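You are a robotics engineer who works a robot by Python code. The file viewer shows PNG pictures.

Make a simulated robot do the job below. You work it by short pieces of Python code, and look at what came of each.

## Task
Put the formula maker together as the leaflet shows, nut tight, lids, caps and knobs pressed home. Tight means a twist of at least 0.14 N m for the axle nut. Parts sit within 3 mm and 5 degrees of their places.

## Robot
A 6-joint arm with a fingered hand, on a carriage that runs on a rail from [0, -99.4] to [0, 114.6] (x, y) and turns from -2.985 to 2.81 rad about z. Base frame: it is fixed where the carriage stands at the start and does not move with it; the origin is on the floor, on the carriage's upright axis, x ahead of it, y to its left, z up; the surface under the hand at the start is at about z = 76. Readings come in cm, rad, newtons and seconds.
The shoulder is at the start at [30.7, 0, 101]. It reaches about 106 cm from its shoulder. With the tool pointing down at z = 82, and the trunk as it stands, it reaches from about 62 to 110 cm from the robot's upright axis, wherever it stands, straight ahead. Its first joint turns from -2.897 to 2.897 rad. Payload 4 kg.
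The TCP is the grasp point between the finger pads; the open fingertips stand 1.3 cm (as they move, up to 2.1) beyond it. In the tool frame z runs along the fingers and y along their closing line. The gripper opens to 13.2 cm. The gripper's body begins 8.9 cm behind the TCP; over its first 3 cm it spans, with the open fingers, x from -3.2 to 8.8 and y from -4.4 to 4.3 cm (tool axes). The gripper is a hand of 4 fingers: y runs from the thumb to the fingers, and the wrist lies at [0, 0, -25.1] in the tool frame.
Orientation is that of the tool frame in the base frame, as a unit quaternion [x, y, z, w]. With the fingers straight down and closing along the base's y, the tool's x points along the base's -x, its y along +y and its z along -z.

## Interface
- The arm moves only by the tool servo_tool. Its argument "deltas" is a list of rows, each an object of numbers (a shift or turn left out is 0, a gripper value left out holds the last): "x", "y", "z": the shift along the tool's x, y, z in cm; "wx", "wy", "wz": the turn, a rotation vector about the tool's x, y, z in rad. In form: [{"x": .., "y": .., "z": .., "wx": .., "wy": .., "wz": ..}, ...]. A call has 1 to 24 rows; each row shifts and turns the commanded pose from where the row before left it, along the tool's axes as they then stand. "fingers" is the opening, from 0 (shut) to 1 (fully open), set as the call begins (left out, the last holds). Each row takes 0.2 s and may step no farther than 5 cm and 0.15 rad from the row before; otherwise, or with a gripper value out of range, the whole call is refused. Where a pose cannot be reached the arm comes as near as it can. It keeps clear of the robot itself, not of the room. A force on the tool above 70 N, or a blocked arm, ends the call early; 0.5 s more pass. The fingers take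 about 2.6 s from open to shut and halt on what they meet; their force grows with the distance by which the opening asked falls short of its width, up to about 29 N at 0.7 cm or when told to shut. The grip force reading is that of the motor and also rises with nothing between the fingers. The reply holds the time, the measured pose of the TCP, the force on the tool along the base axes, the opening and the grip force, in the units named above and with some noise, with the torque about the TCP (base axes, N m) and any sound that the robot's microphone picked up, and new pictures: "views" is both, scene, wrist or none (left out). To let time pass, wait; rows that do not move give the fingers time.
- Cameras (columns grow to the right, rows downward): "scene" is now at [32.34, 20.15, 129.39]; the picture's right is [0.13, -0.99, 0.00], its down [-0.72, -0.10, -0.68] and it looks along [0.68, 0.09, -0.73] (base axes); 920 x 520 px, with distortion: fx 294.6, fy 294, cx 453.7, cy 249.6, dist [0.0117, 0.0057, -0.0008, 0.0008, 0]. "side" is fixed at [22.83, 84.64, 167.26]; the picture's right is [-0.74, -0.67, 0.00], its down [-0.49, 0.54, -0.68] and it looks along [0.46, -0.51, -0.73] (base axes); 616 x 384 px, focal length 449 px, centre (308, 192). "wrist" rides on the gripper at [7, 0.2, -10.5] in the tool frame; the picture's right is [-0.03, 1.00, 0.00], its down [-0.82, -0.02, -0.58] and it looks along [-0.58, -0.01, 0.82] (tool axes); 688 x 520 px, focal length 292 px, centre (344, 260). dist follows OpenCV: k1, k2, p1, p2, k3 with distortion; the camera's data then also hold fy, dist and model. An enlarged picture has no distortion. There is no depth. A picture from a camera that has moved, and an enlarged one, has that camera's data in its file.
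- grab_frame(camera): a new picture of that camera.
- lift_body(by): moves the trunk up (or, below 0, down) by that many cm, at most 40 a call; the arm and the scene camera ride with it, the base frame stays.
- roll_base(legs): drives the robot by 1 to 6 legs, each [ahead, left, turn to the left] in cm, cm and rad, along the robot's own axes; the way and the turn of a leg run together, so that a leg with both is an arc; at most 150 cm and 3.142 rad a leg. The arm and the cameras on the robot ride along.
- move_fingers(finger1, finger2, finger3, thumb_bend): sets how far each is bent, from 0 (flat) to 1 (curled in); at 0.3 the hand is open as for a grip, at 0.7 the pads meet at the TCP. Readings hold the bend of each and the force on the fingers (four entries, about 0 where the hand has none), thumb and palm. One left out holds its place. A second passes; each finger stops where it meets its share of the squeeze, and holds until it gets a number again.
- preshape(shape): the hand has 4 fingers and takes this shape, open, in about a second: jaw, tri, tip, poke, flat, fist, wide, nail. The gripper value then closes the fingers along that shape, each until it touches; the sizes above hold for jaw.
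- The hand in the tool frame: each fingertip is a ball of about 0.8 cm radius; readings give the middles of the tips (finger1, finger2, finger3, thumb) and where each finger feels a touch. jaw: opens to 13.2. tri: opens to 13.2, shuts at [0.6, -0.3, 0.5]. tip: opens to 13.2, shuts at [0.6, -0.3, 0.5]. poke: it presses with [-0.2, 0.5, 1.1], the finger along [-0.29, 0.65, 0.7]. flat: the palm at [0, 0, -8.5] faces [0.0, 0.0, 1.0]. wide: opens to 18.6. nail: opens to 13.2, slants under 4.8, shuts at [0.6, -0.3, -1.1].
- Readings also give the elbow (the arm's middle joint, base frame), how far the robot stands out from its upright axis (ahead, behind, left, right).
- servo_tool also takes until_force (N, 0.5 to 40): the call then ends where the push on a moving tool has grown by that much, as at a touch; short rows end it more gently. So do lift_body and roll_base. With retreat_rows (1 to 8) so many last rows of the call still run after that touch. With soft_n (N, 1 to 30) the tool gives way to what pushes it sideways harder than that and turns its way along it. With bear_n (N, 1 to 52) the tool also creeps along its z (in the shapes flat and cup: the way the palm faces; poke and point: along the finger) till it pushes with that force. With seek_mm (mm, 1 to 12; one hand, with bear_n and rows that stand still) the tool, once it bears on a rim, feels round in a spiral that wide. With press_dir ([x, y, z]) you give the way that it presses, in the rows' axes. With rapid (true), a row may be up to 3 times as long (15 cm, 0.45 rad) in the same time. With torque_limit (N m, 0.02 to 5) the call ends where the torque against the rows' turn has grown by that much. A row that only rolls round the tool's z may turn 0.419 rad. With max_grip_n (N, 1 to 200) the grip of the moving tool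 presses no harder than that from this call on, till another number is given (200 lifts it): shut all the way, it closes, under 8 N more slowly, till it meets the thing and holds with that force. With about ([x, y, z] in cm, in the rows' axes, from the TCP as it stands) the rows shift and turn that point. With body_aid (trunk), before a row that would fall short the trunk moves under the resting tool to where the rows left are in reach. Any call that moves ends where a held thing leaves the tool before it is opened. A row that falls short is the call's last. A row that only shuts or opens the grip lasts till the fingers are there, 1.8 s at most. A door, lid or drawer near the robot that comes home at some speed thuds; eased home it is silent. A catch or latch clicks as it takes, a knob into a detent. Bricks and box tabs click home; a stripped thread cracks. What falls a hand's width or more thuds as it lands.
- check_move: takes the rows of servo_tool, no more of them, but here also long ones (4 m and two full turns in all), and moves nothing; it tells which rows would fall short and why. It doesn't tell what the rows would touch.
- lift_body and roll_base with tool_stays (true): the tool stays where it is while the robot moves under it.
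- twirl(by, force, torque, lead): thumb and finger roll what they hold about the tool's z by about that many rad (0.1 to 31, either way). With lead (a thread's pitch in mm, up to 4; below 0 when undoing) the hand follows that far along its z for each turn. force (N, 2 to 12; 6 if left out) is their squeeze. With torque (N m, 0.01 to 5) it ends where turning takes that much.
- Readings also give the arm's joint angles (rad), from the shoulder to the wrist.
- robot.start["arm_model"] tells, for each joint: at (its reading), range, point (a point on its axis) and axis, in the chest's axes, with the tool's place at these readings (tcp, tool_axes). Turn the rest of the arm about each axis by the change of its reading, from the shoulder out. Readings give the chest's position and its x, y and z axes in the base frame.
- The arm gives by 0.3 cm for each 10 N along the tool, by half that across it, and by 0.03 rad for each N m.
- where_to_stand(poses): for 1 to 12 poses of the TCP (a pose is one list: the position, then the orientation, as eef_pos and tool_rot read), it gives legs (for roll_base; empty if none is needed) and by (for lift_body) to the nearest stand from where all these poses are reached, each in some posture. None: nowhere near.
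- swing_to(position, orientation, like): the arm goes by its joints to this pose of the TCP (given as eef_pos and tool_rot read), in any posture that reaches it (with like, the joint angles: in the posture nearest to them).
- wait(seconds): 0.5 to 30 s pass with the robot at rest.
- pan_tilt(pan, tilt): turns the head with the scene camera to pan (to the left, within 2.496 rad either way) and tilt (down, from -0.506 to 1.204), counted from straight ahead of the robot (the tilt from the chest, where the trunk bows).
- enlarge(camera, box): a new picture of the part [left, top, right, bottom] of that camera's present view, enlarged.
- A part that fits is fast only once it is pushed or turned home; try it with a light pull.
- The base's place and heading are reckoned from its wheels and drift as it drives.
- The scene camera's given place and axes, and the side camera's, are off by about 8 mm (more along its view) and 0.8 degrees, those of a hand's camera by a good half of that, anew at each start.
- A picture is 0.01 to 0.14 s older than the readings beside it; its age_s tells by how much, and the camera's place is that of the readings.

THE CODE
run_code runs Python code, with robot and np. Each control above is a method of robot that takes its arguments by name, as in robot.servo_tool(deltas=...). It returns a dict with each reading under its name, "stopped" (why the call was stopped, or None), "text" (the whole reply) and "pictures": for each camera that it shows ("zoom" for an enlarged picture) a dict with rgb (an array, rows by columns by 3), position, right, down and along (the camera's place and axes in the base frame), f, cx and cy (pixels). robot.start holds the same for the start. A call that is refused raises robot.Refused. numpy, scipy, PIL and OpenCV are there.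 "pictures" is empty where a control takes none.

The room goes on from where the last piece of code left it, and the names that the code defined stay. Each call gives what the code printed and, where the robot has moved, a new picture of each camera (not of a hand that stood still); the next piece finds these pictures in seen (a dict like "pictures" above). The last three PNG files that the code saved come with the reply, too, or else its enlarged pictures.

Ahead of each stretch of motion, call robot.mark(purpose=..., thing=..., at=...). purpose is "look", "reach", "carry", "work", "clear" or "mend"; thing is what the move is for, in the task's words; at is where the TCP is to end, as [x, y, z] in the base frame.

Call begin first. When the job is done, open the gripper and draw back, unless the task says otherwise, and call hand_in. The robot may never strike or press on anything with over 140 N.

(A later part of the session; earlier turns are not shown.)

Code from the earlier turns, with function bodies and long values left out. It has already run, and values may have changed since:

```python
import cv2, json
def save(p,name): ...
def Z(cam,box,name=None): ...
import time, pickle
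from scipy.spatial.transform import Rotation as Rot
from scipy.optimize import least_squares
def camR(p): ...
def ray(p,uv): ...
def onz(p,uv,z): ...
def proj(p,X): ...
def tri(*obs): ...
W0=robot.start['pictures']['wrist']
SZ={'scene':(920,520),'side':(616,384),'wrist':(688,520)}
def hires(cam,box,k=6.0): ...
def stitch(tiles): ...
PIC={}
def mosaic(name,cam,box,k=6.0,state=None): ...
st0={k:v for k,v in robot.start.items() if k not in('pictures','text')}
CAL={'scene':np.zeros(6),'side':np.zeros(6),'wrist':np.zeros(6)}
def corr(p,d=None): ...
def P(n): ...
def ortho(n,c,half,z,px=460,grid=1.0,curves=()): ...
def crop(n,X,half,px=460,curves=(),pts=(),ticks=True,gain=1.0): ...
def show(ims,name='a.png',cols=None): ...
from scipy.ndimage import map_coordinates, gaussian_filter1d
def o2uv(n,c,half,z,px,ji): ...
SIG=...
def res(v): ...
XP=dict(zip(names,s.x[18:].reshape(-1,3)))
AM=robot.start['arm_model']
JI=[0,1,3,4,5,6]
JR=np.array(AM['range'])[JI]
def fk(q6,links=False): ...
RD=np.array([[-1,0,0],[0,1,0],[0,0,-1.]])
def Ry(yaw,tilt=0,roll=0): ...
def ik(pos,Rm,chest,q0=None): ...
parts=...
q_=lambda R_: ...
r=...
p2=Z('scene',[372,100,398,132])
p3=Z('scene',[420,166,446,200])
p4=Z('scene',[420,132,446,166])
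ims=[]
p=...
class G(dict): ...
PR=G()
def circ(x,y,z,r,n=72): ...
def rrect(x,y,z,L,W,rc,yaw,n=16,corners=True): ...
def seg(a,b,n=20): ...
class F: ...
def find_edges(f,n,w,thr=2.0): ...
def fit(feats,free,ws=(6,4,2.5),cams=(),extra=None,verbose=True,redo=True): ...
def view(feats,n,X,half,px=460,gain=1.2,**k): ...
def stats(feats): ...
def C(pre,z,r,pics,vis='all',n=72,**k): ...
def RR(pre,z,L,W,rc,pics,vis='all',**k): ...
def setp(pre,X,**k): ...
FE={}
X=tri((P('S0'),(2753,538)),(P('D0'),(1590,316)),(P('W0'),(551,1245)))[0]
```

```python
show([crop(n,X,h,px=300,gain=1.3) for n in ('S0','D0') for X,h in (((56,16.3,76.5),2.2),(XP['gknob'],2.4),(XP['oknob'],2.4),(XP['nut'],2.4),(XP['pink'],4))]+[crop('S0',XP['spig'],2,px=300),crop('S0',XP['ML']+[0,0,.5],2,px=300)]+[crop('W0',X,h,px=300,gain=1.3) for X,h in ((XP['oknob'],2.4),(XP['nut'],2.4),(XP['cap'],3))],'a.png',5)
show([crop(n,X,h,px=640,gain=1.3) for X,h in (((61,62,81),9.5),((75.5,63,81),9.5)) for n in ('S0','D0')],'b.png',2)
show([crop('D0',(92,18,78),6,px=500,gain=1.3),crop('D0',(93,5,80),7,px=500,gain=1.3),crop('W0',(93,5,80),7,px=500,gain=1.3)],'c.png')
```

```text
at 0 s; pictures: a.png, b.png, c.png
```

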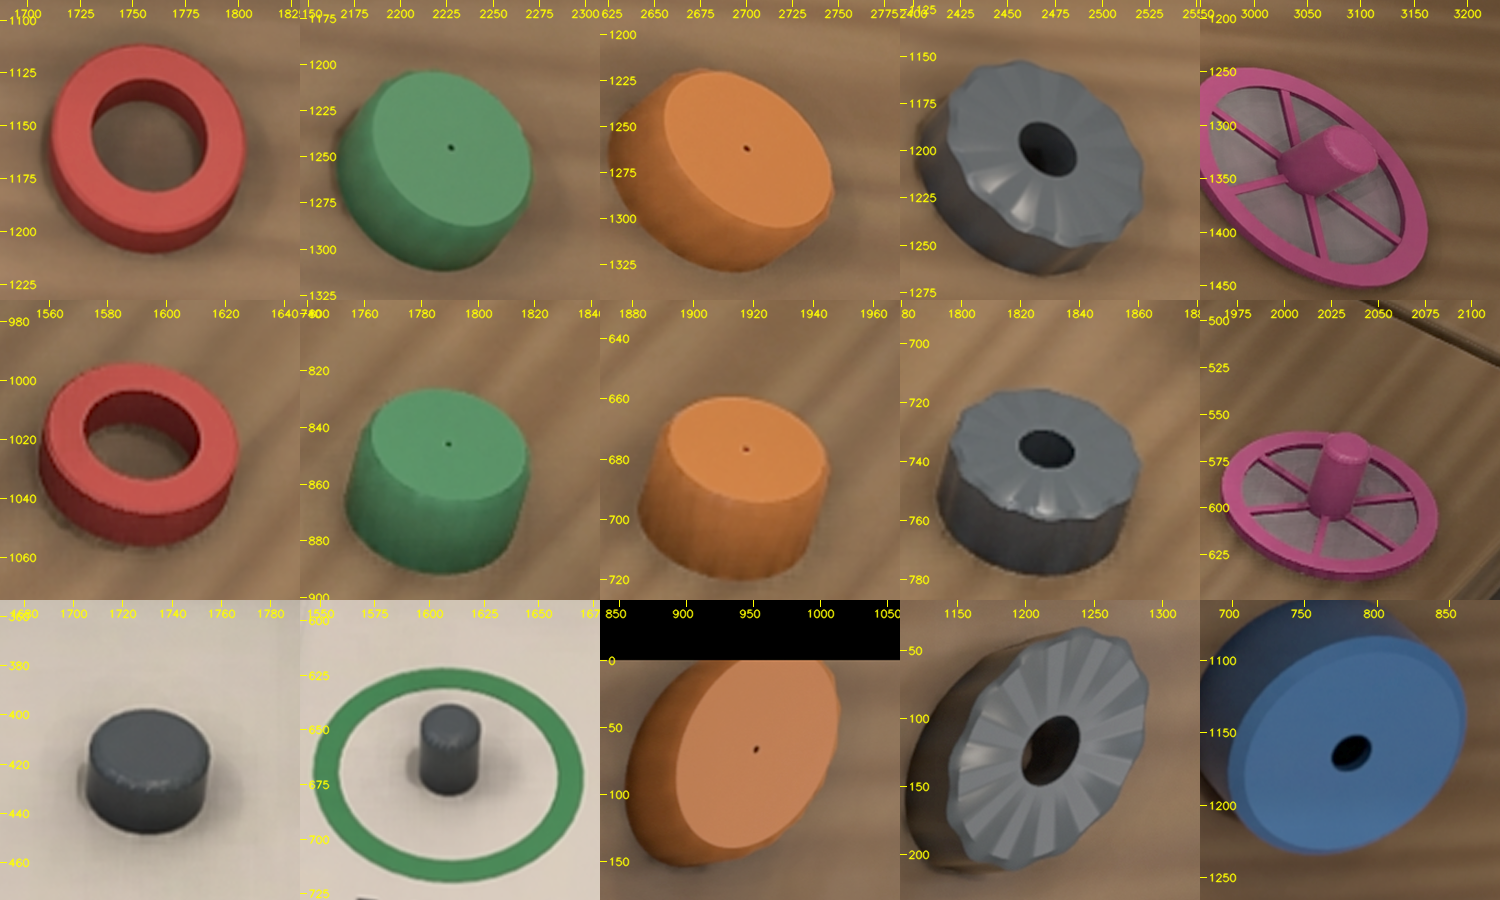

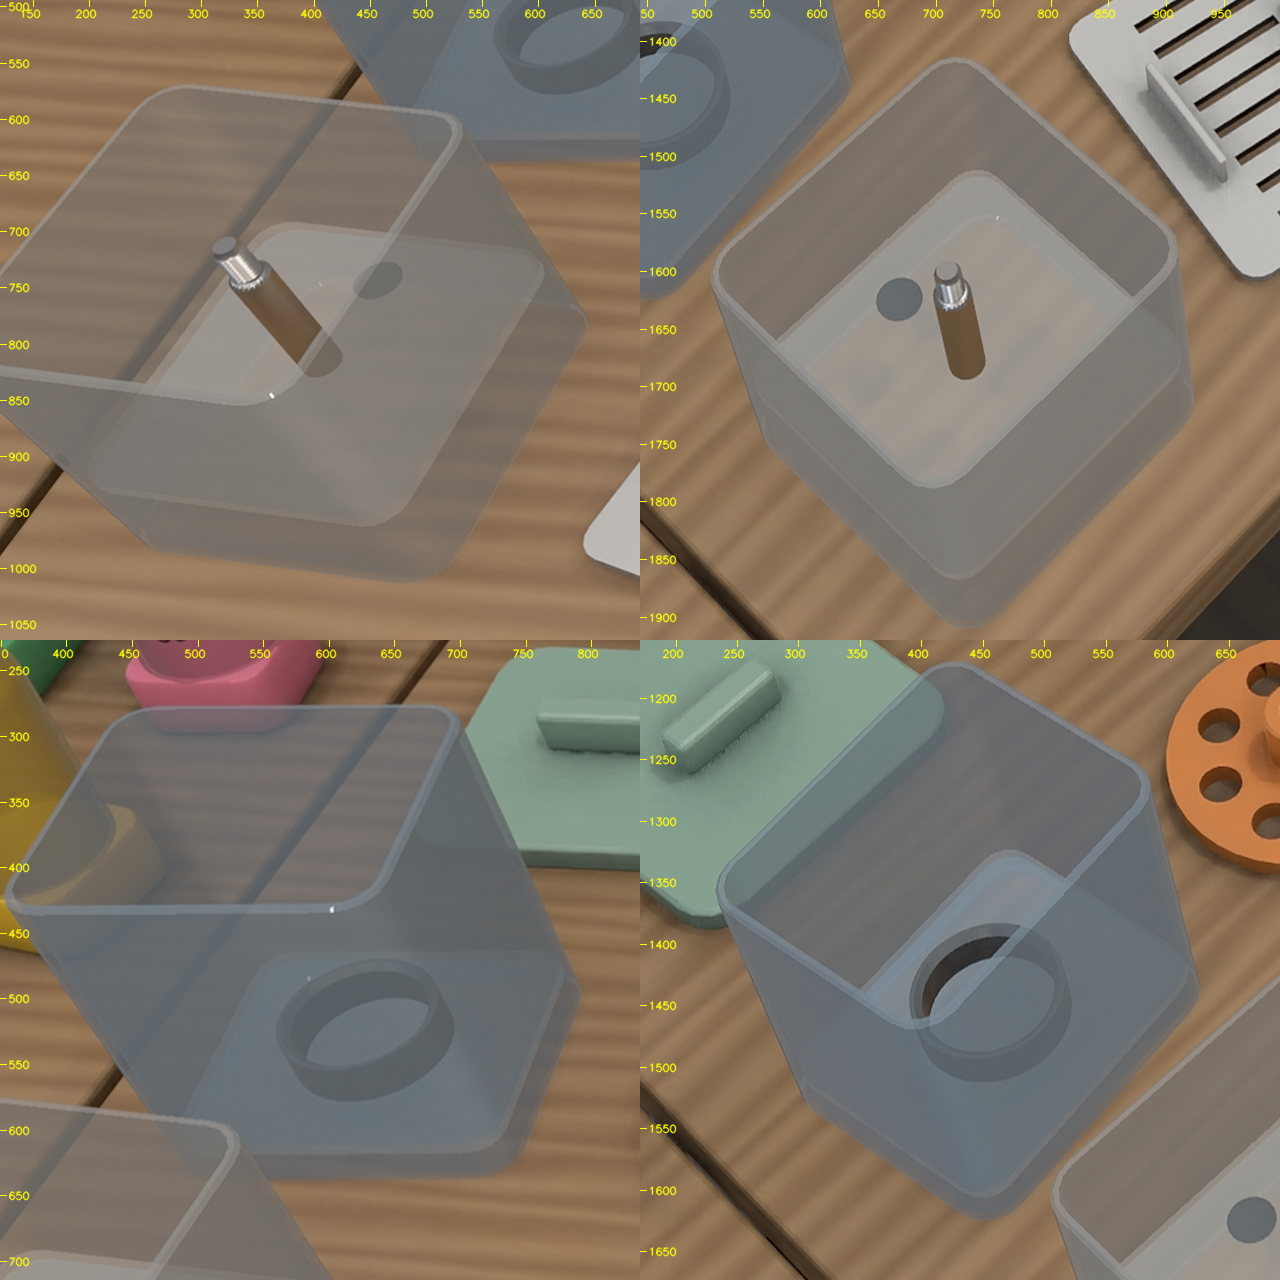

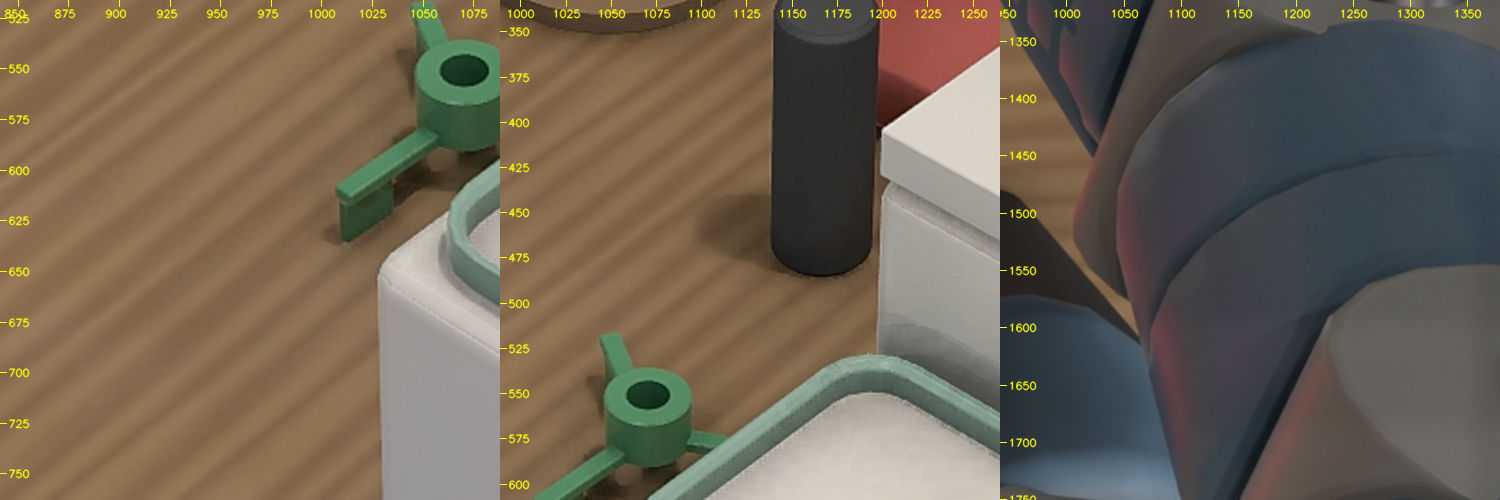

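```python
PR['tz']=76.0
def pt(pre,obs): return lambda pr,pp: np.ravel([(proj(pp[n],[pr[pre+'x'],pr[pre+'y'],pr[pre+'z']])-uv)*1.5 for n,uv in obs.items()])
PO={'gk':{'S0':(2227.3,1245.2),'D0':(1789.5,845.8)},'ok':{'S0':(2700,1262),'D0':(1917.3,676.7),'W0':(952.5,66.5)}}
for k,o in PO.items(): setp(k,tri(*[(P(n),uv) for n,uv in o.items()])[0],b=75.7)
PR['knR']=1.38
FE['gk']=[C('gk','gkb','knR','S0 D0','near',pol=(1,-0.3,0))];FE['ok']=[C('ok','okb','knR','S0 D0','near',pol=(-1,0,0.5))]
fit(FE['gk']+FE['ok'],'gkb okb knR',ws=(8,5,3))
setp('rg',tri((P('S0'),(1758,1154.5)),(P('D0'),(1591.5,1018.5)))[0],ri=0.86,ro=1.42,b=75.9)
FE['ring']=[C('rg','rgz','rgri','S0 D0',pol=(1,0,0)),C('rg','rgz','rgro','S0 D0',pol=(-1,0,0)),C('rg','rgb','rgro','S0 D0','near',pol=(0,1,0.5))]
fit(FE['ring'],'rgx rgy rgz rgri rgro rgb')
setp('nu',XP['nut'],ri=0.44,R=1.42,b=75.7);FE['nut']=[C('nu','nuz','nuri','S0 D0 W0',n=36,pol=(1,1,1)),C('nu','nub','nuR','S0 D0 W0','near',pol=(1,0.3,0))]
fit(FE['nut'],'nux nuy nuz nuri nuR nub')
setp('cp',XP['cap'],ri=0.4,R=2.2,b=75.5);FE['cap']=[C('cp','cpz','cpri','S0 D0 W0',n=36,pol=(0,1,1)),C('cp','cpb','cpR','W0','near',pol=(1,0.3,-.5)),C('cp',lambda p:p.cpz-0.15,'cpR','W0 S0','far',pol=(1,0,-1))]
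fit(FE['cap'],'cpx cpy cpz cpri cpR cpb',ws=(8,5,3))
PR['slb']=75.5;FE['sleeve']=FE['sleeve'][:2]+[C('sl','slb','slro','S0 W0','near',pol=(0,-0.5,-1))];fit(FE['sleeve'],'slb',ws=(10,5,3))
PR['whb']=76.2;FE['wheel']=FE['wheel'][:2]+[C('wh','whb','whR','S0 D0','near',pol=(-0.3,1,1))];fit(FE['wheel'],'whb',ws=(6,3))
PR['trb']=76.1;FE['tray']=FE['tray'][1:3]+[RR('tr','trb','trL','trW','trrc','S0 D0','near',pol=(1,0.5,0))];fit(FE['tray'],'trb',ws=(6,3))
setp('fu',XP['funnel'],ri=2.8,R=3.7,z2=80.2,r2=2.35);FE['funnel']=[C('fu','fuz','furi','S0 W0',pol=(1,1,1)),C('fu',lambda p:p.fuz-0.12,'fuR','S0 W0','far',pol=(1,-.3,-1)),C('fu','fuz2','fur2','S0 W0','far',pol=(1,1,1))]
fit(FE['funnel'],'fux fuy fuz furi fuR fuz2 fur2',ws=(8,5,3))
setp('me',(XP['pink'][0],XP['pink'][1],75.9),R=2.7,ri=2.25);FE['mesh']=[C('me','mez','meR','S0 D0 W0','far',pol=(-1,.3,-1)),C('me','mez','meri','S0 D0 W0','near',pol=(1,-.5,0.5))]
fit(FE['mesh'],'mex mey mez meR meri',ws=(8,5,3))
X=tri((P('S0'),(322,712)),(P('D0'),(711,1601)))[0];print('axle',X)
setp('co',(X[0],X[1],86),L=10.0,W=10.0,rc=1.5,a=0,b=76.2)
a=tri((P('S0'),(362,846)),(P('D0'),(908,1590)));print(a)
show([ortho(n,(68,62),15,z,px=480) for z in (86,) for n in ('S0','D0')]+[ortho(n,(70,13),15,z,px=480) for z in (95.7,) for n in ('S0','D0')],'b.png',2)
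show([view(FE[k],n,X,h,px=300) for k,X,h in (('gk',XP['gknob'],2.5),('ring',(56,16.3,76.5),2.5),('nut',XP['nut'],2.5),('cap',XP['cap'],4),('sleeve',(80.9,-17.4,79),6),('funnel',XP['funnel'],5),('mesh',XP['pink'],4.5)) for n in (('S0','D0') if k in('gk','ring') else ('S0','W0'))],'a.png',5)
```

```text
gkb=75.73(0.04) okb=76.05(0.04) knR=1.38(0.02)
rgx=56.12(0.01) rgy=16.35(0.01) rgz=76.73(0.02) rgri=0.85(0.01) rgro=1.40(0.01) rgb=75.88(0.04)
nux=57.52(0.01) nuy=-5.09(0.01) nuz=77.03(0.01) nuri=0.44(0.01) nuR=1.52(0.02) nub=75.69(0.04)
cpx=80.79(0.01) cpy=-9.41(0.01) cpz=78.41(0.02) cpri=0.38(0.01) cpR=2.27(0.01) cpb=75.67(0.05)
slb=75.91(0.02)
whb=76.10(0.03)
trb=76.08(0.03)
fux=68.36(0.01) fuy=-7.72(0.01) fuz=81.26(0.01) furi=2.94(0.01) fuR=3.82(0.01) fuz2=79.93(0.03) fur2=2.43(0.01)
mex=55.90(0.01) mey=-21.36(0.01) mez=75.94(0.03) meR=2.84(0.01) meri=2.33(0.01)
axle [60.47  62.353 85.271]
(array([55.801, 57.873, 85.675]), [0.08, 0.08])
at 0 s; pictures: b.png, a.png
```

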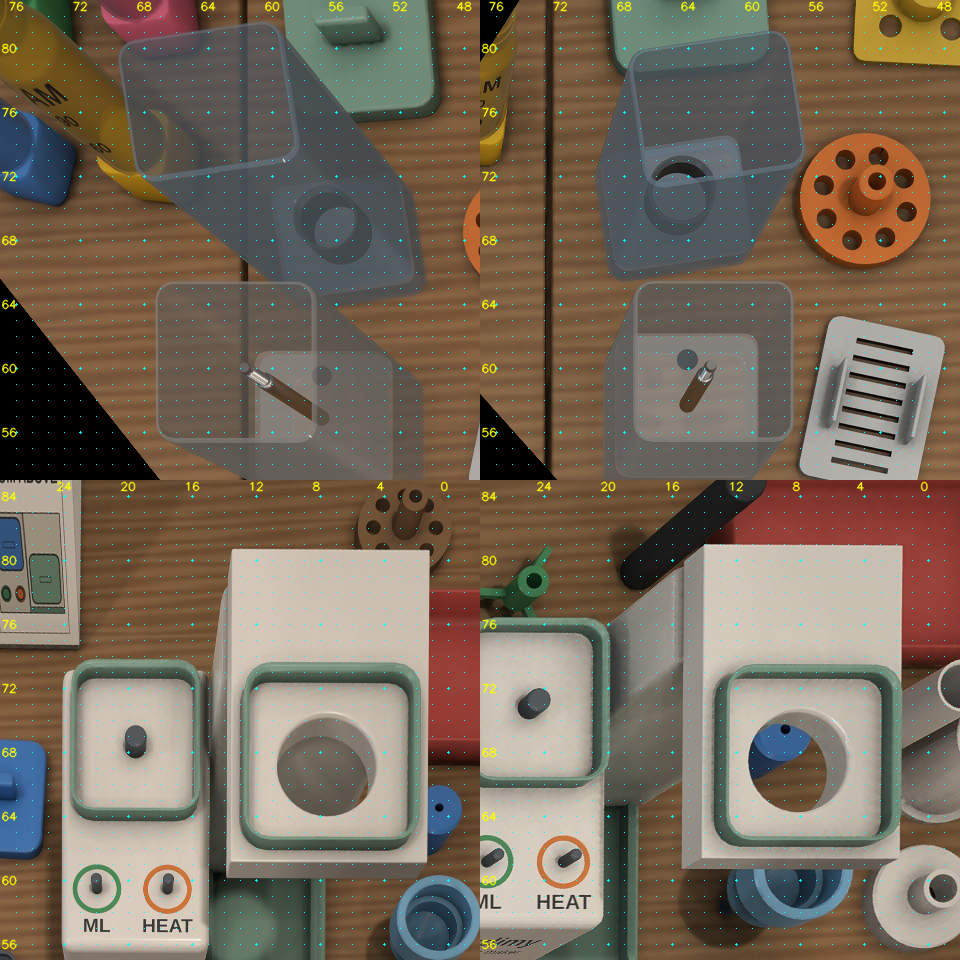

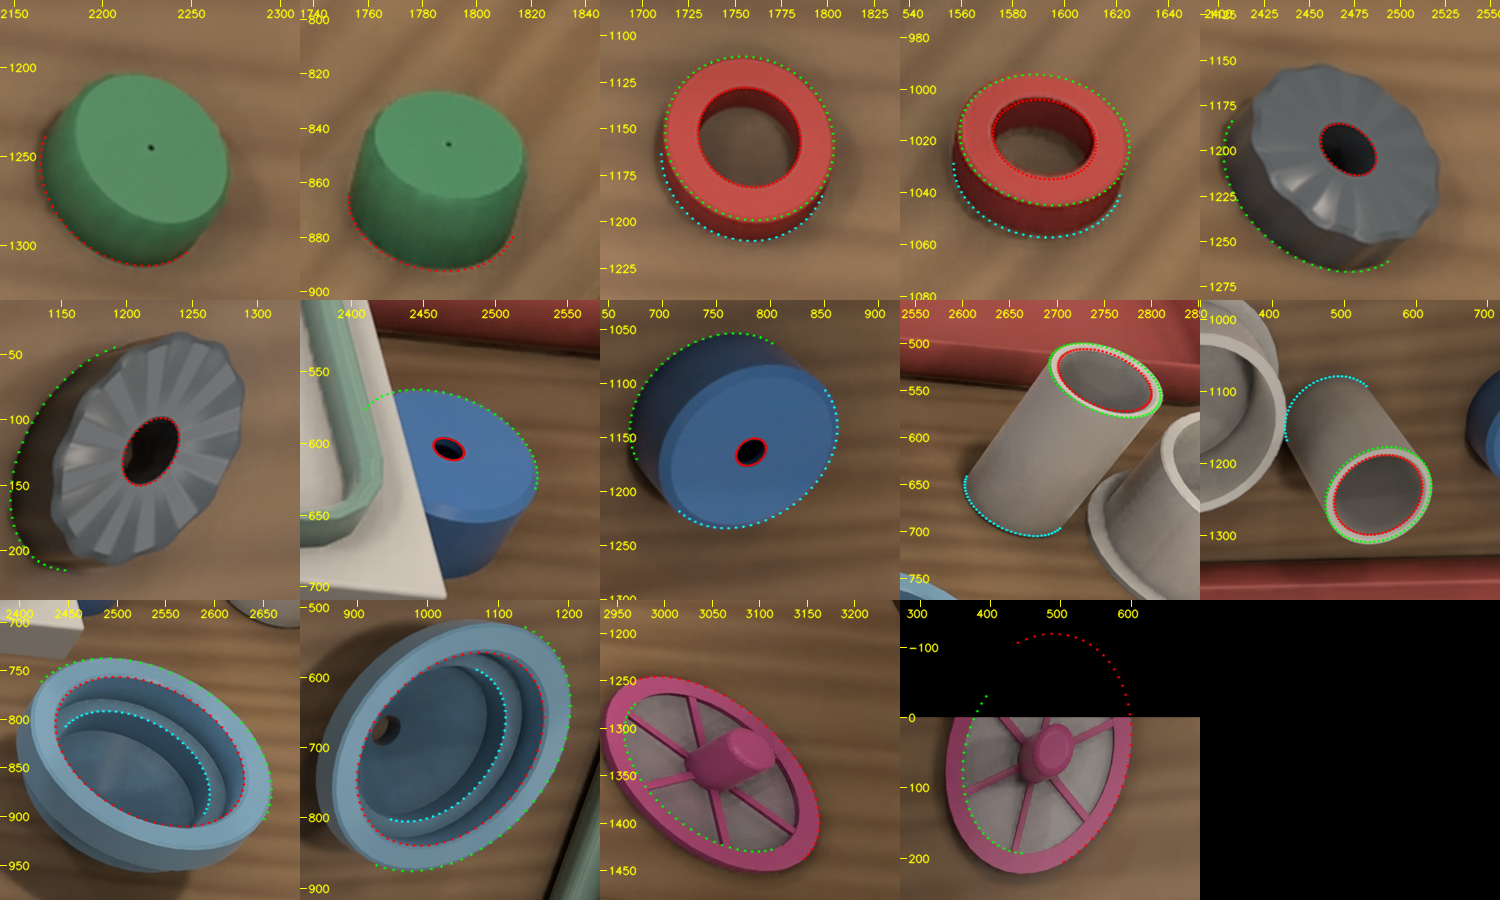

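```python
setp('co',(60.45,62.35,85.8),L=10.0,W=10.0,rc=1.4,a=0,b=76.25)
FE['cont']=[RR('co','coz','coL','coW','corc','S0 D0','far',pol=(0.3,-0.3,-1)),RR('co','cob','coL','coW','corc','S0 D0','near',pol=(0.3,-0.3,-1))]
fit(FE['cont'],'cox coy coz coL coW corc coa cob',ws=(10,6,3))
X=tri((P('S0'),(400,361)),(P('D0'),(414,1323)))[0]
setp('ta',(75.9,62.6,87.7),L=8.4,W=10.0,rc=1.4,a=8.5,b=76.25)
a=tri((P('S0'),(602,432)),(P('D0'),(400,1465)));print(a)
a=tri((P('S0'),(695,287)),(P('D0'),(430,1172)));print(a)
show([ortho(n,(76,62.5),8,z,px=400) for z in (87,88) for n in ('S0','D0')],'b.png',4)
setp('bl',(83.2,32.7,77.1),L=11.3,W=9.3,rc=1.8,a=-2.5,b=76.1);FE['blid']=[RR('bl','blz','blL','blW','blrc','S0 D0','far',pol=(1,0,-1)),RR('bl','blb','blL','blW','blrc','S0 D0','near',pol=(1,0,-1))]
fit(FE['blid'],'blx bly blz blL blW blrc bla',ws=(12,6,3))
setp('gl',(90.0,61.7,77.1),L=10.9,W=10.9,rc=1.8,a=4,b=76.25);FE['glid']=[RR('gl','glz','glL','glW','glrc','S0 D0','far',pol=(0,-1,-1),keep=lambda X:(X[:,0]>88)|(X[:,1]<57.5)),RR('gl','glb','glL','glW','glrc','S0 D0','near',pol=(1,0,-1),keep=lambda X:(X[:,1]<58.5)|(X[:,0]>86.5))]
fit(FE['glid'],'glx gly glz glL glW glrc gla',ws=(12,6,3))
# seats
setp('ts',(75.2,19.4,89.85),L=11.3,W=9.4,rc=1.9,a=-0.4,Li=10.5,Wi=8.6)
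GW=(-1,-0.6,-0.8)
FE['tseat']=[RR('ts','MLz','tsLi','tsWi',lambda p:p.tsrc-.4,'S0 D0','far',pol=GW),RR('ts','MLz','tsL','tsW','tsrc','S0 D0','near',pol=(1,.6,.8)),RR('ts','tsz','tsLi','tsWi',lambda p:p.tsrc-.4,'S0 D0','near',pol=GW)]
fit(FE['tseat'],'tsx tsy tsz tsL tsW tsrc tsa tsLi tsWi',ws=(8,5,3))
setp('cs',(67.87,7.3,95.85),L=11.3,W=11.3,rc=1.9,a=-0.4,Li=10.5,Wi=10.5,b=95.05)
FE['cseat']=[RR('cs','csb','csLi','csWi',lambda p:p.csrc-.4,'S0 D0','far',pol=GW),RR('cs','csb','csL','csW','csrc','S0 D0','near',pol=(1,.6,.8)),RR('cs','csz','csLi','csWi',lambda p:p.csrc-.4,'S0 D0','near',pol=GW),RR('cs',lambda p:p.csz-0.05,'csL','csW','csrc','S0 D0','far',pol=(1,.6,.8))]
fit(FE['cseat'],'csx csy csz csb csL csW csrc csa csLi csWi',ws=(8,5,3))
show([view(FE[k],n,X,h,px=380) for k,X,h in (('cont',(60.5,62.3,81),9.5),('blid',(83,32.7,77),7.5),('glid',(90,61.7,77),8),('tseat',(75.2,19.4,89),7.5),('cseat',(67.9,7.3,95),8)) for n in ('S0','D0')],'a.png',4)
```

```text
cox=60.49(0.01) coy=62.38(0.01) coz=85.87(0.03) coL=10.04(0.03) coW=10.08(0.03) corc=1.27(0.06) coa=-0.06(0.17) cob=76.10(0.04)
(array([76.833, 64.365, 79.918]), [1.34, 1.34])
(array([79.514, 58.377, 87.429]), [0.01, 0.01])
blx=83.38(0.03) bly=32.78(0.01) blz=77.01(0.05) blL=10.72(0.05) blW=9.12(0.04) blrc=1.54(0.09) bla=-3.12(0.26)
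glx=90.35(0.04) gly=61.71(0.01) glz=77.03(0.04) glL=10.89(0.09) glW=10.80(0.03) glrc=1.68(0.11) gla=4.60(0.30)
tsx=75.22(0.02) tsy=19.47(0.01) tsz=89.82(0.04) tsL=10.93(0.05) tsW=9.25(0.05) tsrc=1.65(0.07) tsa=-0.27(0.20) tsLi=10.31(0.04) tsWi=8.62(0.03)
csx=67.92(0.02) csy=7.28(0.01) csz=95.69(0.03) csb=95.03(0.03) csL=10.99(0.04) csW=11.19(0.03) csrc=1.81(0.06) csa=-0.33(0.14) csLi=10.37(0.04) csWi=10.24(0.03)
at 0 s; pictures: b.png, a.png
```

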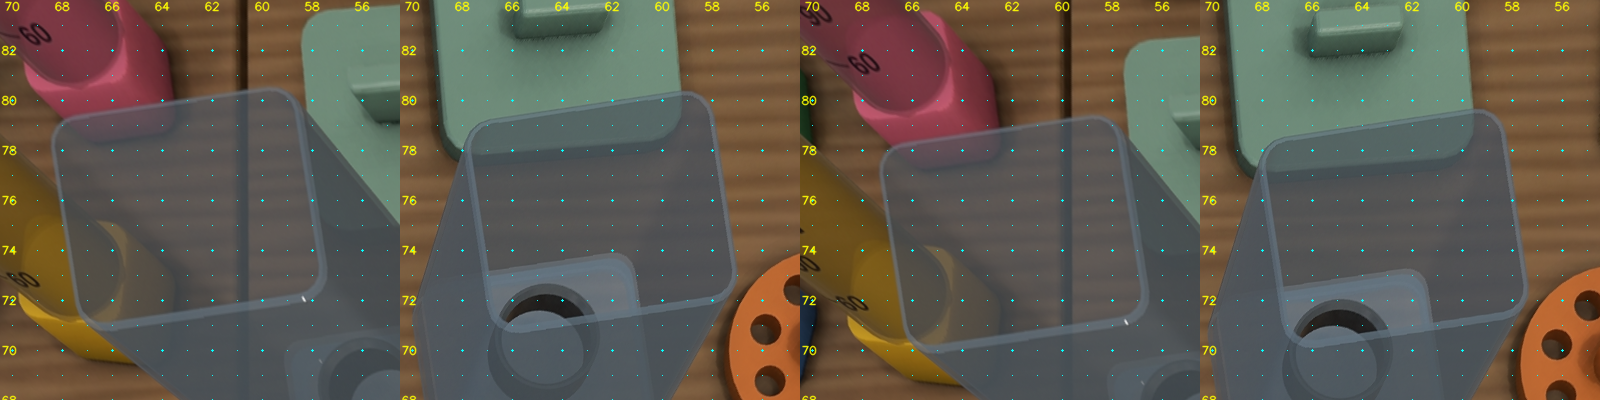

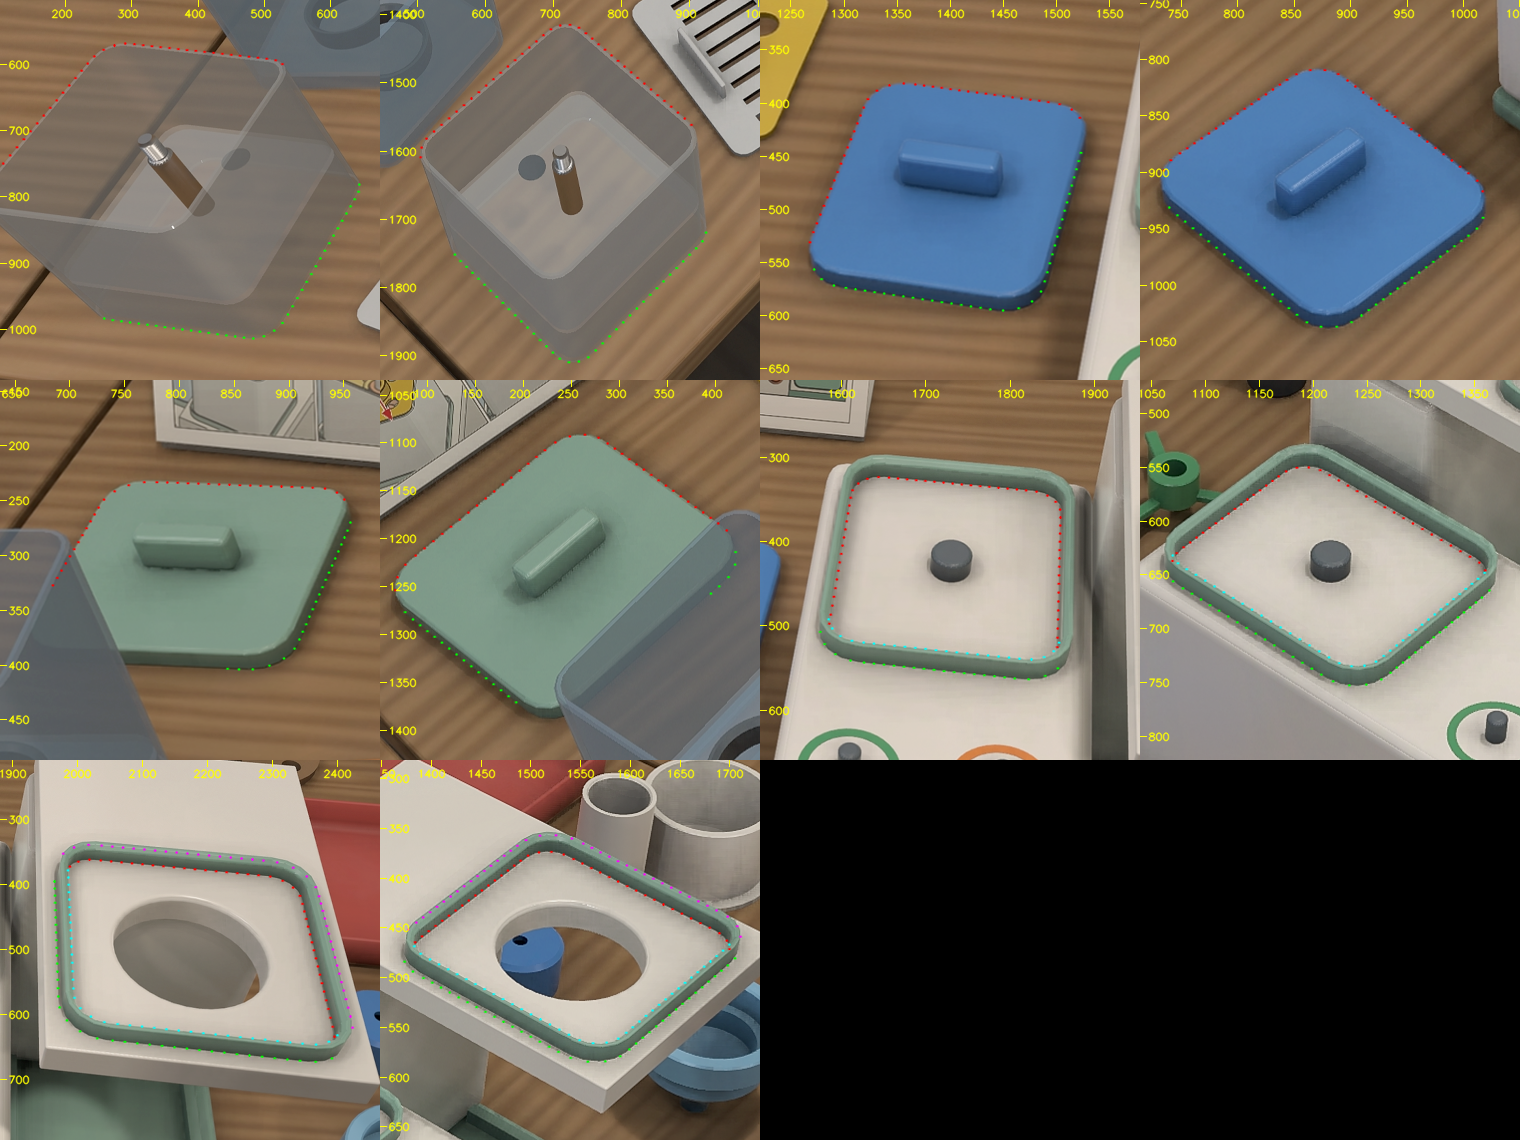

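```python
setp('ta',(75.45,62.6,87.25),L=8.3,W=10.0,rc=1.3,a=8.5,b=76.1)
FE['tank']=[RR('ta','taz','taL','taW','tarc','S0 D0','far',pol=(1,0,-1),keep=lambda X:X[:,1]<62),RR('ta','tab','taL','taW','tarc','S0 D0','near',pol=(1,0,-1),keep=lambda X:X[:,1]<63),RR('ta','taz','taL','taW','tarc','S0 D0','near',pol=(-1,-1,-1)),RR('ta','taz',lambda p:p.taL-.5,lambda p:p.taW-.5,lambda p:p.tarc-.25,'S0 D0','far',pol=(1,1,1),wt=0.3)]
fit(FE['tank'],'tax tay taz taL taW tarc taa',ws=(8,5,3))
FREE={'rings':'MLx MLy MLz MLr MLri HTx HTy','hole':'hox hoy hoz hor','cover':'cvx cvy cvz cvri cvro cvR cvz1','sleeve':'slx sly slz slri slro slb','wheel':'whx why whz whri whR whz1 whb','yellow':'yex yey yez yeri yeL yeW yerc yea yez1','grid':'grx gry grz grL grW grrc gra','tray':'trx try trz trL trW trrc tra trb','ring':'rgx rgy rgz rgri rgro rgb','nut':'nux nuy nuz nuri nuR nub','cap':'cpx cpy cpz cpri cpR cpb','funnel':'fux fuy fuz furi fuR fuz2 fur2','mesh':'mex mey mez meR meri','cont':'cox coy coz coL coW corc coa cob','tank':'tax tay taz taL taW tarc taa tab','gk':'gkx gky gkz gkb knR','ok':'okx oky okz'}
FE['ok']=[C('ok','gkb','knR','S0 D0','near',pol=(-1,0,0.5))]
def ex0(pr,pp,cal):
    o=[pt(k,v)(pr,pp) for k,v in PO.items()]
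    o.append([(pr[k]-pr.tz)/0.04 for k in ('whb','trb','rgb','cob','tab','slb')]); o.append([(pr[k]-pr.tz)/0.1 for k in ('nub','cpb','gkb')]); o.append([(pr.gkz-pr.okz)/0.02])
    return np.concatenate(o)
t0=time.time()
allf=sum([FE[k] for k in FREE],[])
s=fit(allf,' '.join(FREE.values())+' tz',ws=(3,2.5),cams=('scene','side','wrist'),extra=ex0);print(time.time()-t0)
stats(allf)
show([ortho(n,(66,8),11,76.8,px=640,grid=0.5) for n in ('S0','W0')],'a.png')
show([view(FE['tank'],n,(75.5,62.6,82),10,px=400) for n in ('S0','D0')],'b.png')
```

```text
tax=75.32(0.03) tay=62.57(0.01) taz=87.32(0.02) taL=8.61(0.04) taW=10.05(0.03) tarc=1.25(0.08) taa=8.67(0.25)
MLx=64.54(0.29) MLy=22.25(0.27) MLz=89.04(0.38) MLr=1.82(0.01) MLri=1.46(0.01) HTx=64.54(0.29) HTy=16.99(0.26) hox=67.77(0.29) hoy=7.29(0.24) hoz=94.93(0.36) hor=3.15(0.02) cvx=68.56(0.31) cvy=-22.41(0.25) cvz=77.93(0.41) cvri=1.10(0.01) cvro=1.52(0.01) cvR=4.09(0.02) cvz1=76.66(0.42) slx=80.65(0.33) sly=-17.30(0.25) slz=83.27(0.40) slri=1.61(0.01) slro=1.92(0.01) slb=75.99(0.42) whx=75.67(0.32) why=49.38(0.38) whz=78.72(0.41) whri=0.60(0.01) whR=4.55(0.03) whz1=76.68(0.42) whb=75.92(0.42) yex=90.07(0.35) yey=45.23(0.38) yez=77.67(0.42) yeri=1.28(0.01) yeL=9.30(0.06) yeW=9.32(0.06) yerc=0.86(0.07) yea=-2.64(0.28) yez1=76.15(0.42) grx=61.45(0.31) gry=48.67(0.36) grz=76.29(0.42) grL=11.37(0.06) grW=8.33(0.05) grrc=0.88(0.05) gra=-11.66(0.23) trx=61.24(0.30) try=34.82(0.31) trz=77.72(0.41) trL=12.12(0.07) trW=9.09(0.05) trrc=1.28(0.05) tra=3.77(0.21) trb=75.96(0.42) rgx=55.90(0.28) rgy=16.26(0.25) rgz=76.77(0.42) rgri=0.85(0.01) rgro=1.40(0.01) rgb=75.92(0.42) nux=57.31(0.29) nuy=-5.06(0.23) nuz=77.29(0.41) nuri=0.43(0.01) nuR=1.48(0.02) nub=75.90(0.42) cpx=80.51(0.32) cpy=-9.29(0.25) cpz=78.51(0.41) cpri=0.38(0.01) cpR=2.26(0.02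) cpb=75.78(0.43) fux=68.11(0.30) fuy=-7.66(0.23) fuz=81.42(0.40) furi=2.92(0.02) fuR=3.80(0.02) fuz2=80.11(0.41) fur2=2.42(0.02) mex=55.72(0.30) mey=-21.26(0.24) mez=76.28(0.42) meR=2.82(0.02) meri=2.32(0.02) cox=60.17(0.32) coy=62.40(0.42) coz=85.73(0.39) coL=10.10(0.06) coW=10.10(0.06) corc=1.29(0.06) coa=0.10(0.23) cob=75.94(0.42) tax=75.05(0.34) tay=62.64(0.43) taz=87.12(0.38) taL=8.59(0.06) taW=10.12(0.06) tarc=1.29(0.07) taa=8.77(0.27) tab=75.95(0.42) gkx=54.79(0.28) gky=2.46(0.23) gkz=77.50(0.41) gkb=75.89(0.42) knR=1.36(0.02) okx=56.23(0.29) oky=-11.20(0.23) okz=77.50(0.41) tz=75.94(0.42)
scene [ 0.245 -0.561 -0.083 -0.013 -0.004 -0.006] [0.264 0.229 0.375 0.001 0.002 0.002]
side [-0.063  0.019 -0.542  0.     0.001 -0.001] [0.359 0.307 0.604 0.001 0.002 0.002]
wrist [ 0.019 -0.208  0.2    0.003  0.002  0.002] [0.257 0.23  0.378 0.002 0.003 0.003]
67.41364526748657
0 S0:72/0.1 D0:72/0.1 | 1 S0:72/0.1 D0:72/0.1 | 2 S0:72/0.1 D0:72/0.1 | 3 S0:72/0.1 D0:72/0.1 | 4 S0:33/0.6 D0:33/0.5 | 5 S0:37/0.5 D0:35/0.2 | 6 S0:72/0.1 D0:72/0.1 W0:72/0.0 | 7 S0:33/0.1 D0:34/0.1 W0:29/0.1 | 8 S0:37/0.2 D0:36/0.3 W0:39/0.1 | 9 S0:72/0.9 D0:72/0.7 W0:72/0.7 | 10 S0:72/1.0 D0:72/0.6 W0:72/1.0 | 11 S0:34/0.2 W0:25/0.1 | 12 S0:36/0.1 D0:36/0.0 | 13 S0:37/0.1 D0:36/0.1 | 14 S0:33/0.6 D0:31/0.4 | 15 S0:72/0.1 D0:72/0.1 | 16 S0:80/0.1 D0:80/0.1 | 17 S0:80/0.1 D0:80/0.0 | 18 S0:38/0.3 D0:39/0.1 | 19 S0:40/0.1 D0:41/0.1 | 20 S0:38/0.2 D0:39/0.2 | 21 S0:72/0.6 D0:72/0.4 | 22 S0:72/0.6 D0:72/0.5 | 23 S0:31/0.1 D0:34/0.1 | 24 S0:36/0.2 D0:36/0.1 W0:36/0.1 | 25 S0:32/0.2 D0:34/0.1 W0:28/0.3 | 26 S0:36/0.3 D0:36/0.2 W0:36/0.3 | 27 W0:28/0.2 | 28 W0:36/0.8 S0:29/0.5 | 29 S0:72/0.1 W0:72/0.1 | 30 S0:36/0.9 W0:37/0.8 | 31 S0:36/0.1 W0:36/0.1 | 32 S0:35/0.1 D0:36/0.0 W0:17/0.1 | 33 S0:32/0.1 D0:34/0.1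 W0:20/0.2 | 34 S0:41/0.1 D0:40/0.1 | 35 S0:39/0.1 D0:39/0.2 | 36 S0:7/0.4 D0:26/0.1 | 37 S0:31/0.2 D0:12/0.2 | 38 S0:39/0.1 D0:39/0.1 | 39 S0:40/2.0 D0:40/1.1 | 40 S0:32/0.1 D0:34/0.1 | 41 S0:10/2.3 D0:11/2.1 |
at 0 s; pictures: a.png, b.png
```

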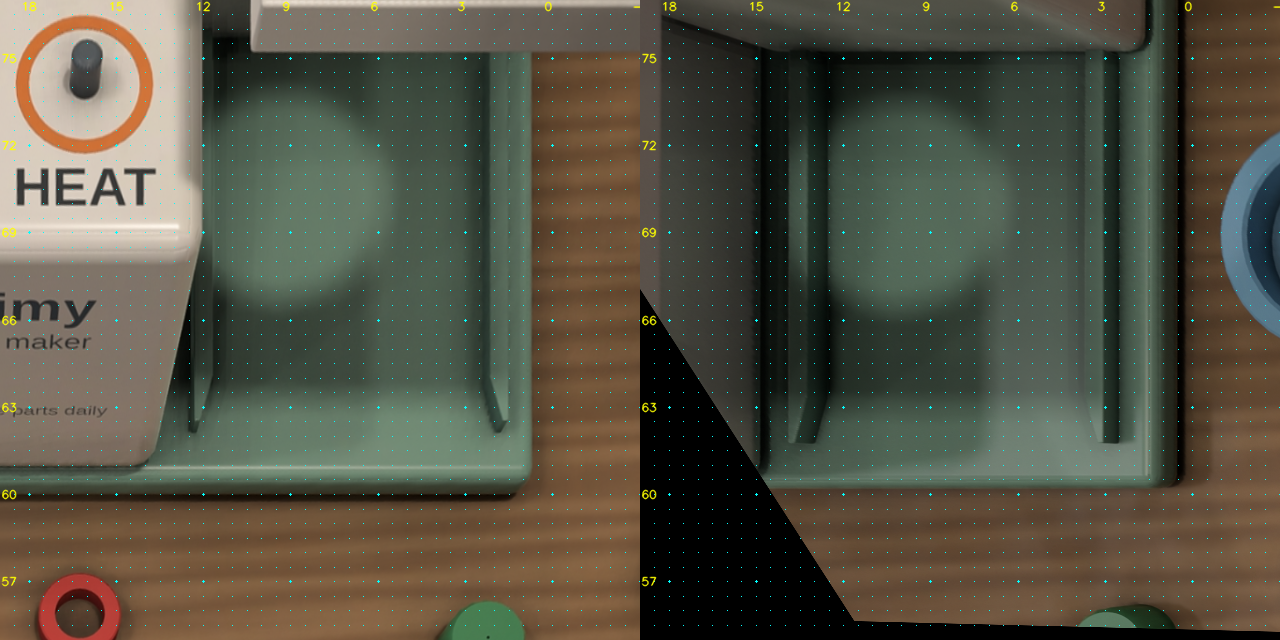

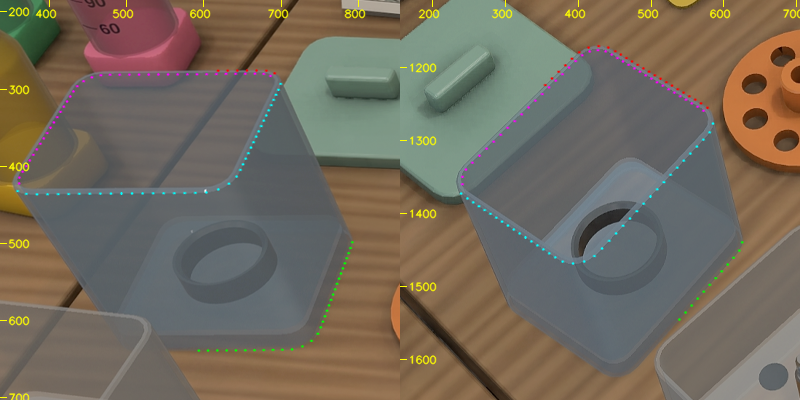

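```python
LOG=[]; ST=dict(st0)
def Rq(q): return Rot.from_quat(q).as_matrix()
MT=np.array([7.05,0.22,-10.5]); MR=RD.T@camR(W0)     # wrist camera as given, in the tool frame
def tcp_from_cam(p):
    R_=camR(p)@MR.T; return np.array(p['position'])-R_@MT,R_
def tcp_of(n): return tcp_from_cam(PIC[n]['wpose'])
def wpose():
    p=robot.grab_frame(camera='wrist')['pictures']['wrist']; return {k:p[k] for k in ('position','right','down','along')}
def ypr(R_): return Rot.from_matrix(R_@RD.T).as_euler('ZYX',degrees=True)
def upd(r,tag='',quiet=False):
    global ST,CUR
    ST={k:v for k,v in r.items() if k!='pictures'}; ST['wpose']=wpose(); ST['tag']=tag; LOG.append(ST); CUR=tcp_from_cam(ST['wpose'])
    if not quiet:
        known=('clock','eef_pos','tool_rot','contact_force','ft_torque','finger_gap','grip_force','shape','bend','finger forces','fingertips','joint angles','elbow','trunk travel','robot x','stands out','chest','head pan')
        ex=[l for l in r['text'].split('\n') if not l.startswith(known)]
        print('[%s] t=%.1f tcp=%s ypr=%s read=%s F=%s T=%s gap=%.2f grip=%.1f stop=%s %s'%(tag,r['clock'],np.round(CUR[0],2),np.round(ypr(CUR[1]),1),np.round(np.array(r['eef_pos'])-CUR[0],2),r['contact_force'],r['ft_torque'],r['finger_gap'],r['grip_force'],r['stopped'],' | '.join(ex)))
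    return r
def rows_between(poses,p0,R0):
    rows=[]
    for p,R_ in poses:
        d=R0.T@(p-p0); w=Rot.from_matrix(R0.T@R_).as_rotvec()
        rows.append(dict(zip(('x','y','z','wx','wy','wz'),[round(float(v),5) for v in np.r_[d,w]]))); p0,R0=p,R_
    return rows
def path(wps,v=4.0,w=0.13,rnd=4.0,start=None,acc=1.6,vend=None):
    # smooth path through way points (pos,R); corners rounded by up to rnd cm; eased at both ends
    p0,R0=start or CUR
    Ps=[np.array(p0,float)]+[np.array(a,float) for a,b in wps]; Rs=[R0]
    for a,b in wps: Rs.append(Rs[-1] if b is None else b)
    sc=v/w; dense=[]
    L=[max(np.linalg.norm(Ps[i+1]-Ps[i]),sc*Rot.from_matrix(Rs[i].T@Rs[i+1]).magnitude(),1e-6) for i in range(len(wps))]
    S=np.r_[0,np.cumsum(L)]
    from scipy.spatial.transform import Slerp
    sl=Slerp(S,Rot.from_matrix(Rs)); ss=np.linspace(0,S[-1],600)
    X=np.stack([np.interp(ss,S,np.array(Ps)[:,k]) for k in range(3)],1)
    for i in range(1,len(wps)):
        r_=rnd[i-1] if np.ndim(rnd) else rnd
        a=min(r_,L[i-1]/2);b=min(r_,L[i]/2)
        if a<1e-3 or b<1e-3: continue
        A=Ps[i]+(Ps[i-1]-Ps[i])*a/L[i-1];B=Ps[i]+(Ps[i+1]-Ps[i])*b/L[i]
        m=(ss>S[i]-a)&(ss<S[i]+b);t=((ss[m]-(S[i]-a))/(a+b))[:,None]
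        X[m]=(1-t)**2*A+2*t*(1-t)*Ps[i]+t*t*B
    Rr=sl(ss); ds=np.maximum(np.linalg.norm(np.diff(X,axis=0),axis=1),sc*(Rr[:-1].inv()*Rr[1:]).magnitude())+1e-9
    cs=np.r_[0,np.cumsum(ds)];tot=cs[-1]
    for n in range(1,200):
        st=np.minimum(np.minimum(v,acc*(np.arange(n)+0.6)),(vend or acc*0.5)+acc*0.7*np.arange(n)[::-1])
        if st.sum()>=tot: break
    u=np.cumsum(st)/st.sum()*tot; sq=np.interp(u,cs,ss)
    return [(np.array([np.interp(s,ss,X[:,k]) for k in range(3)]),sl(min(s,S[-1])).as_matrix()) for s in sq]
def chk(wps,start=None,**k):
    poses=path(wps,start=start,**k); ch=np.array(ST['chest position']); q=None; mm=[]
    for p,R_ in poses:
        q,e,m=ik(p,R_,ch,q); mm.append(m if e<.01 else -9)
    print('rows',len(poses),'min joint margin %.2f'%min(mm),'at',int(np.argmin(mm)),'q_end',q)
    if start is None: print(robot.check_move(deltas=rows_between(poses[:24],*CUR))['text'])
def go(wps,tag='',v=4.0,w=0.13,rnd=4.0,acc=1.6,vend=None,pad=0,**kw):
    poses=path(wps,v,w,rnd,acc=acc,vend=vend); rows=rows_between(poses,*CUR)+[{'x':0.0}]*pad
    nch=int(np.ceil(len(rows)/24)); k=int(np.ceil(len(rows)/nch))
    for i in range(0,len(rows),k):
        r=upd(robot.servo_tool(deltas=rows[i:i+k],**kw),tag,quiet=False)
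        if r['stopped']: break
    return r
def mark(purpose,thing,at): robot.mark(purpose=purpose,thing=thing,at=[round(float(a),1) for a in at])
def snap(name,cam,X=None,half=None,box=None,k=6.0):
    if box is None:
        p=robot.grab_frame(camera=cam)['pictures'][cam]; p=dict(p,cam=cam); p['calkey']=CK.get(cam,cam); p=corr(p)
        X=np.array(X,float); uv=proj(p,X); h=half*p['f']/((X-p['position'])@camR(p)[:,2]); W,H=SZ[cam]
        box=[max(0,uv[0]-h),max(0,uv[1]-h),min(W,uv[0]+h),min(H,uv[1]+h)]
    q=stitch(hires(cam,box,k)); q.update(cam=cam,name=name,state=ST,wpose=ST['wpose'],calkey=CK.get(cam,cam)); PIC[name]=q
    pickle.dump(q,open(name+'.pk','wb')); return q
CK={}
CAL0={k:v.copy() for k,v in CAL.items()}
upd(robot.start,'start')
mark('reach','drip tray grid',(67.2,-8.8,115.9))
r=upd(robot.roll_base(legs=[[0,24,0]]),'roll'); print(r['text'])
```

```text
[start] t=0.0 tcp=[ 67.3  -32.7  115.93] ypr=[0. 0. 0.] read=[-0.12 -0.11  0.  ] F=[-0.5, -0.1, -0.2] T=[0.0, -0.02, 0.0] gap=13.17 grip=0.1 stop=None 
[roll] t=1.9 tcp=[ 67.47  -8.75 115.78] ypr=[-0.   0.1  0. ] read=[-0.    0.02  0.03] F=[0.5, 0.0, -0.4] T=[0.01, 0.01, 0.0] gap=13.17 grip=0.2 stop=None 
clock: 1.9
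eef_pos: [67.47, -8.73, 115.81]
tool_rot: [-0.001, 1.0, 0.0, 0.001]
contact_force: [0.5, 0.0, -0.4]
ft_torque: [0.01, 0.01, 0.0]
finger_gap: 13.17
grip_force: 0.2
shape: jaw
bend: [0.3, 0.3, 0.3, 0.3]
finger forces: [0.0, 0.1, 0.0, 0.1, 0.1, 0.1]
fingertips: [[1.77, 7.44, 0.51], [-1.74, 7.47, 0.44], [-1.79, -7.5, 0.46], [1.83, -7.41, 0.47]]
joint angles: [0.73, 0.175, 0.0, 1.531, 0.0, 1.436, -2.3]
elbow: [39.1, 16.37, 142.02]
trunk travel left (down, up): [-32.5, 30.3]
robot x, y, heading: [-0.04, 23.87, 0.005]
stands out: [72.8, 30.0, 113.9, 146.2]
chest position: [30.69, 23.91, 101.04]
chest axes: [[1.0, 0.0022, 0.0], [-0.0022, 1.0, 0.0], [0.0, 0.0, 1.0]]
head pan, tilt: [0.133, 0.819]
at 2 s; pictures: scene, wrist, side
```

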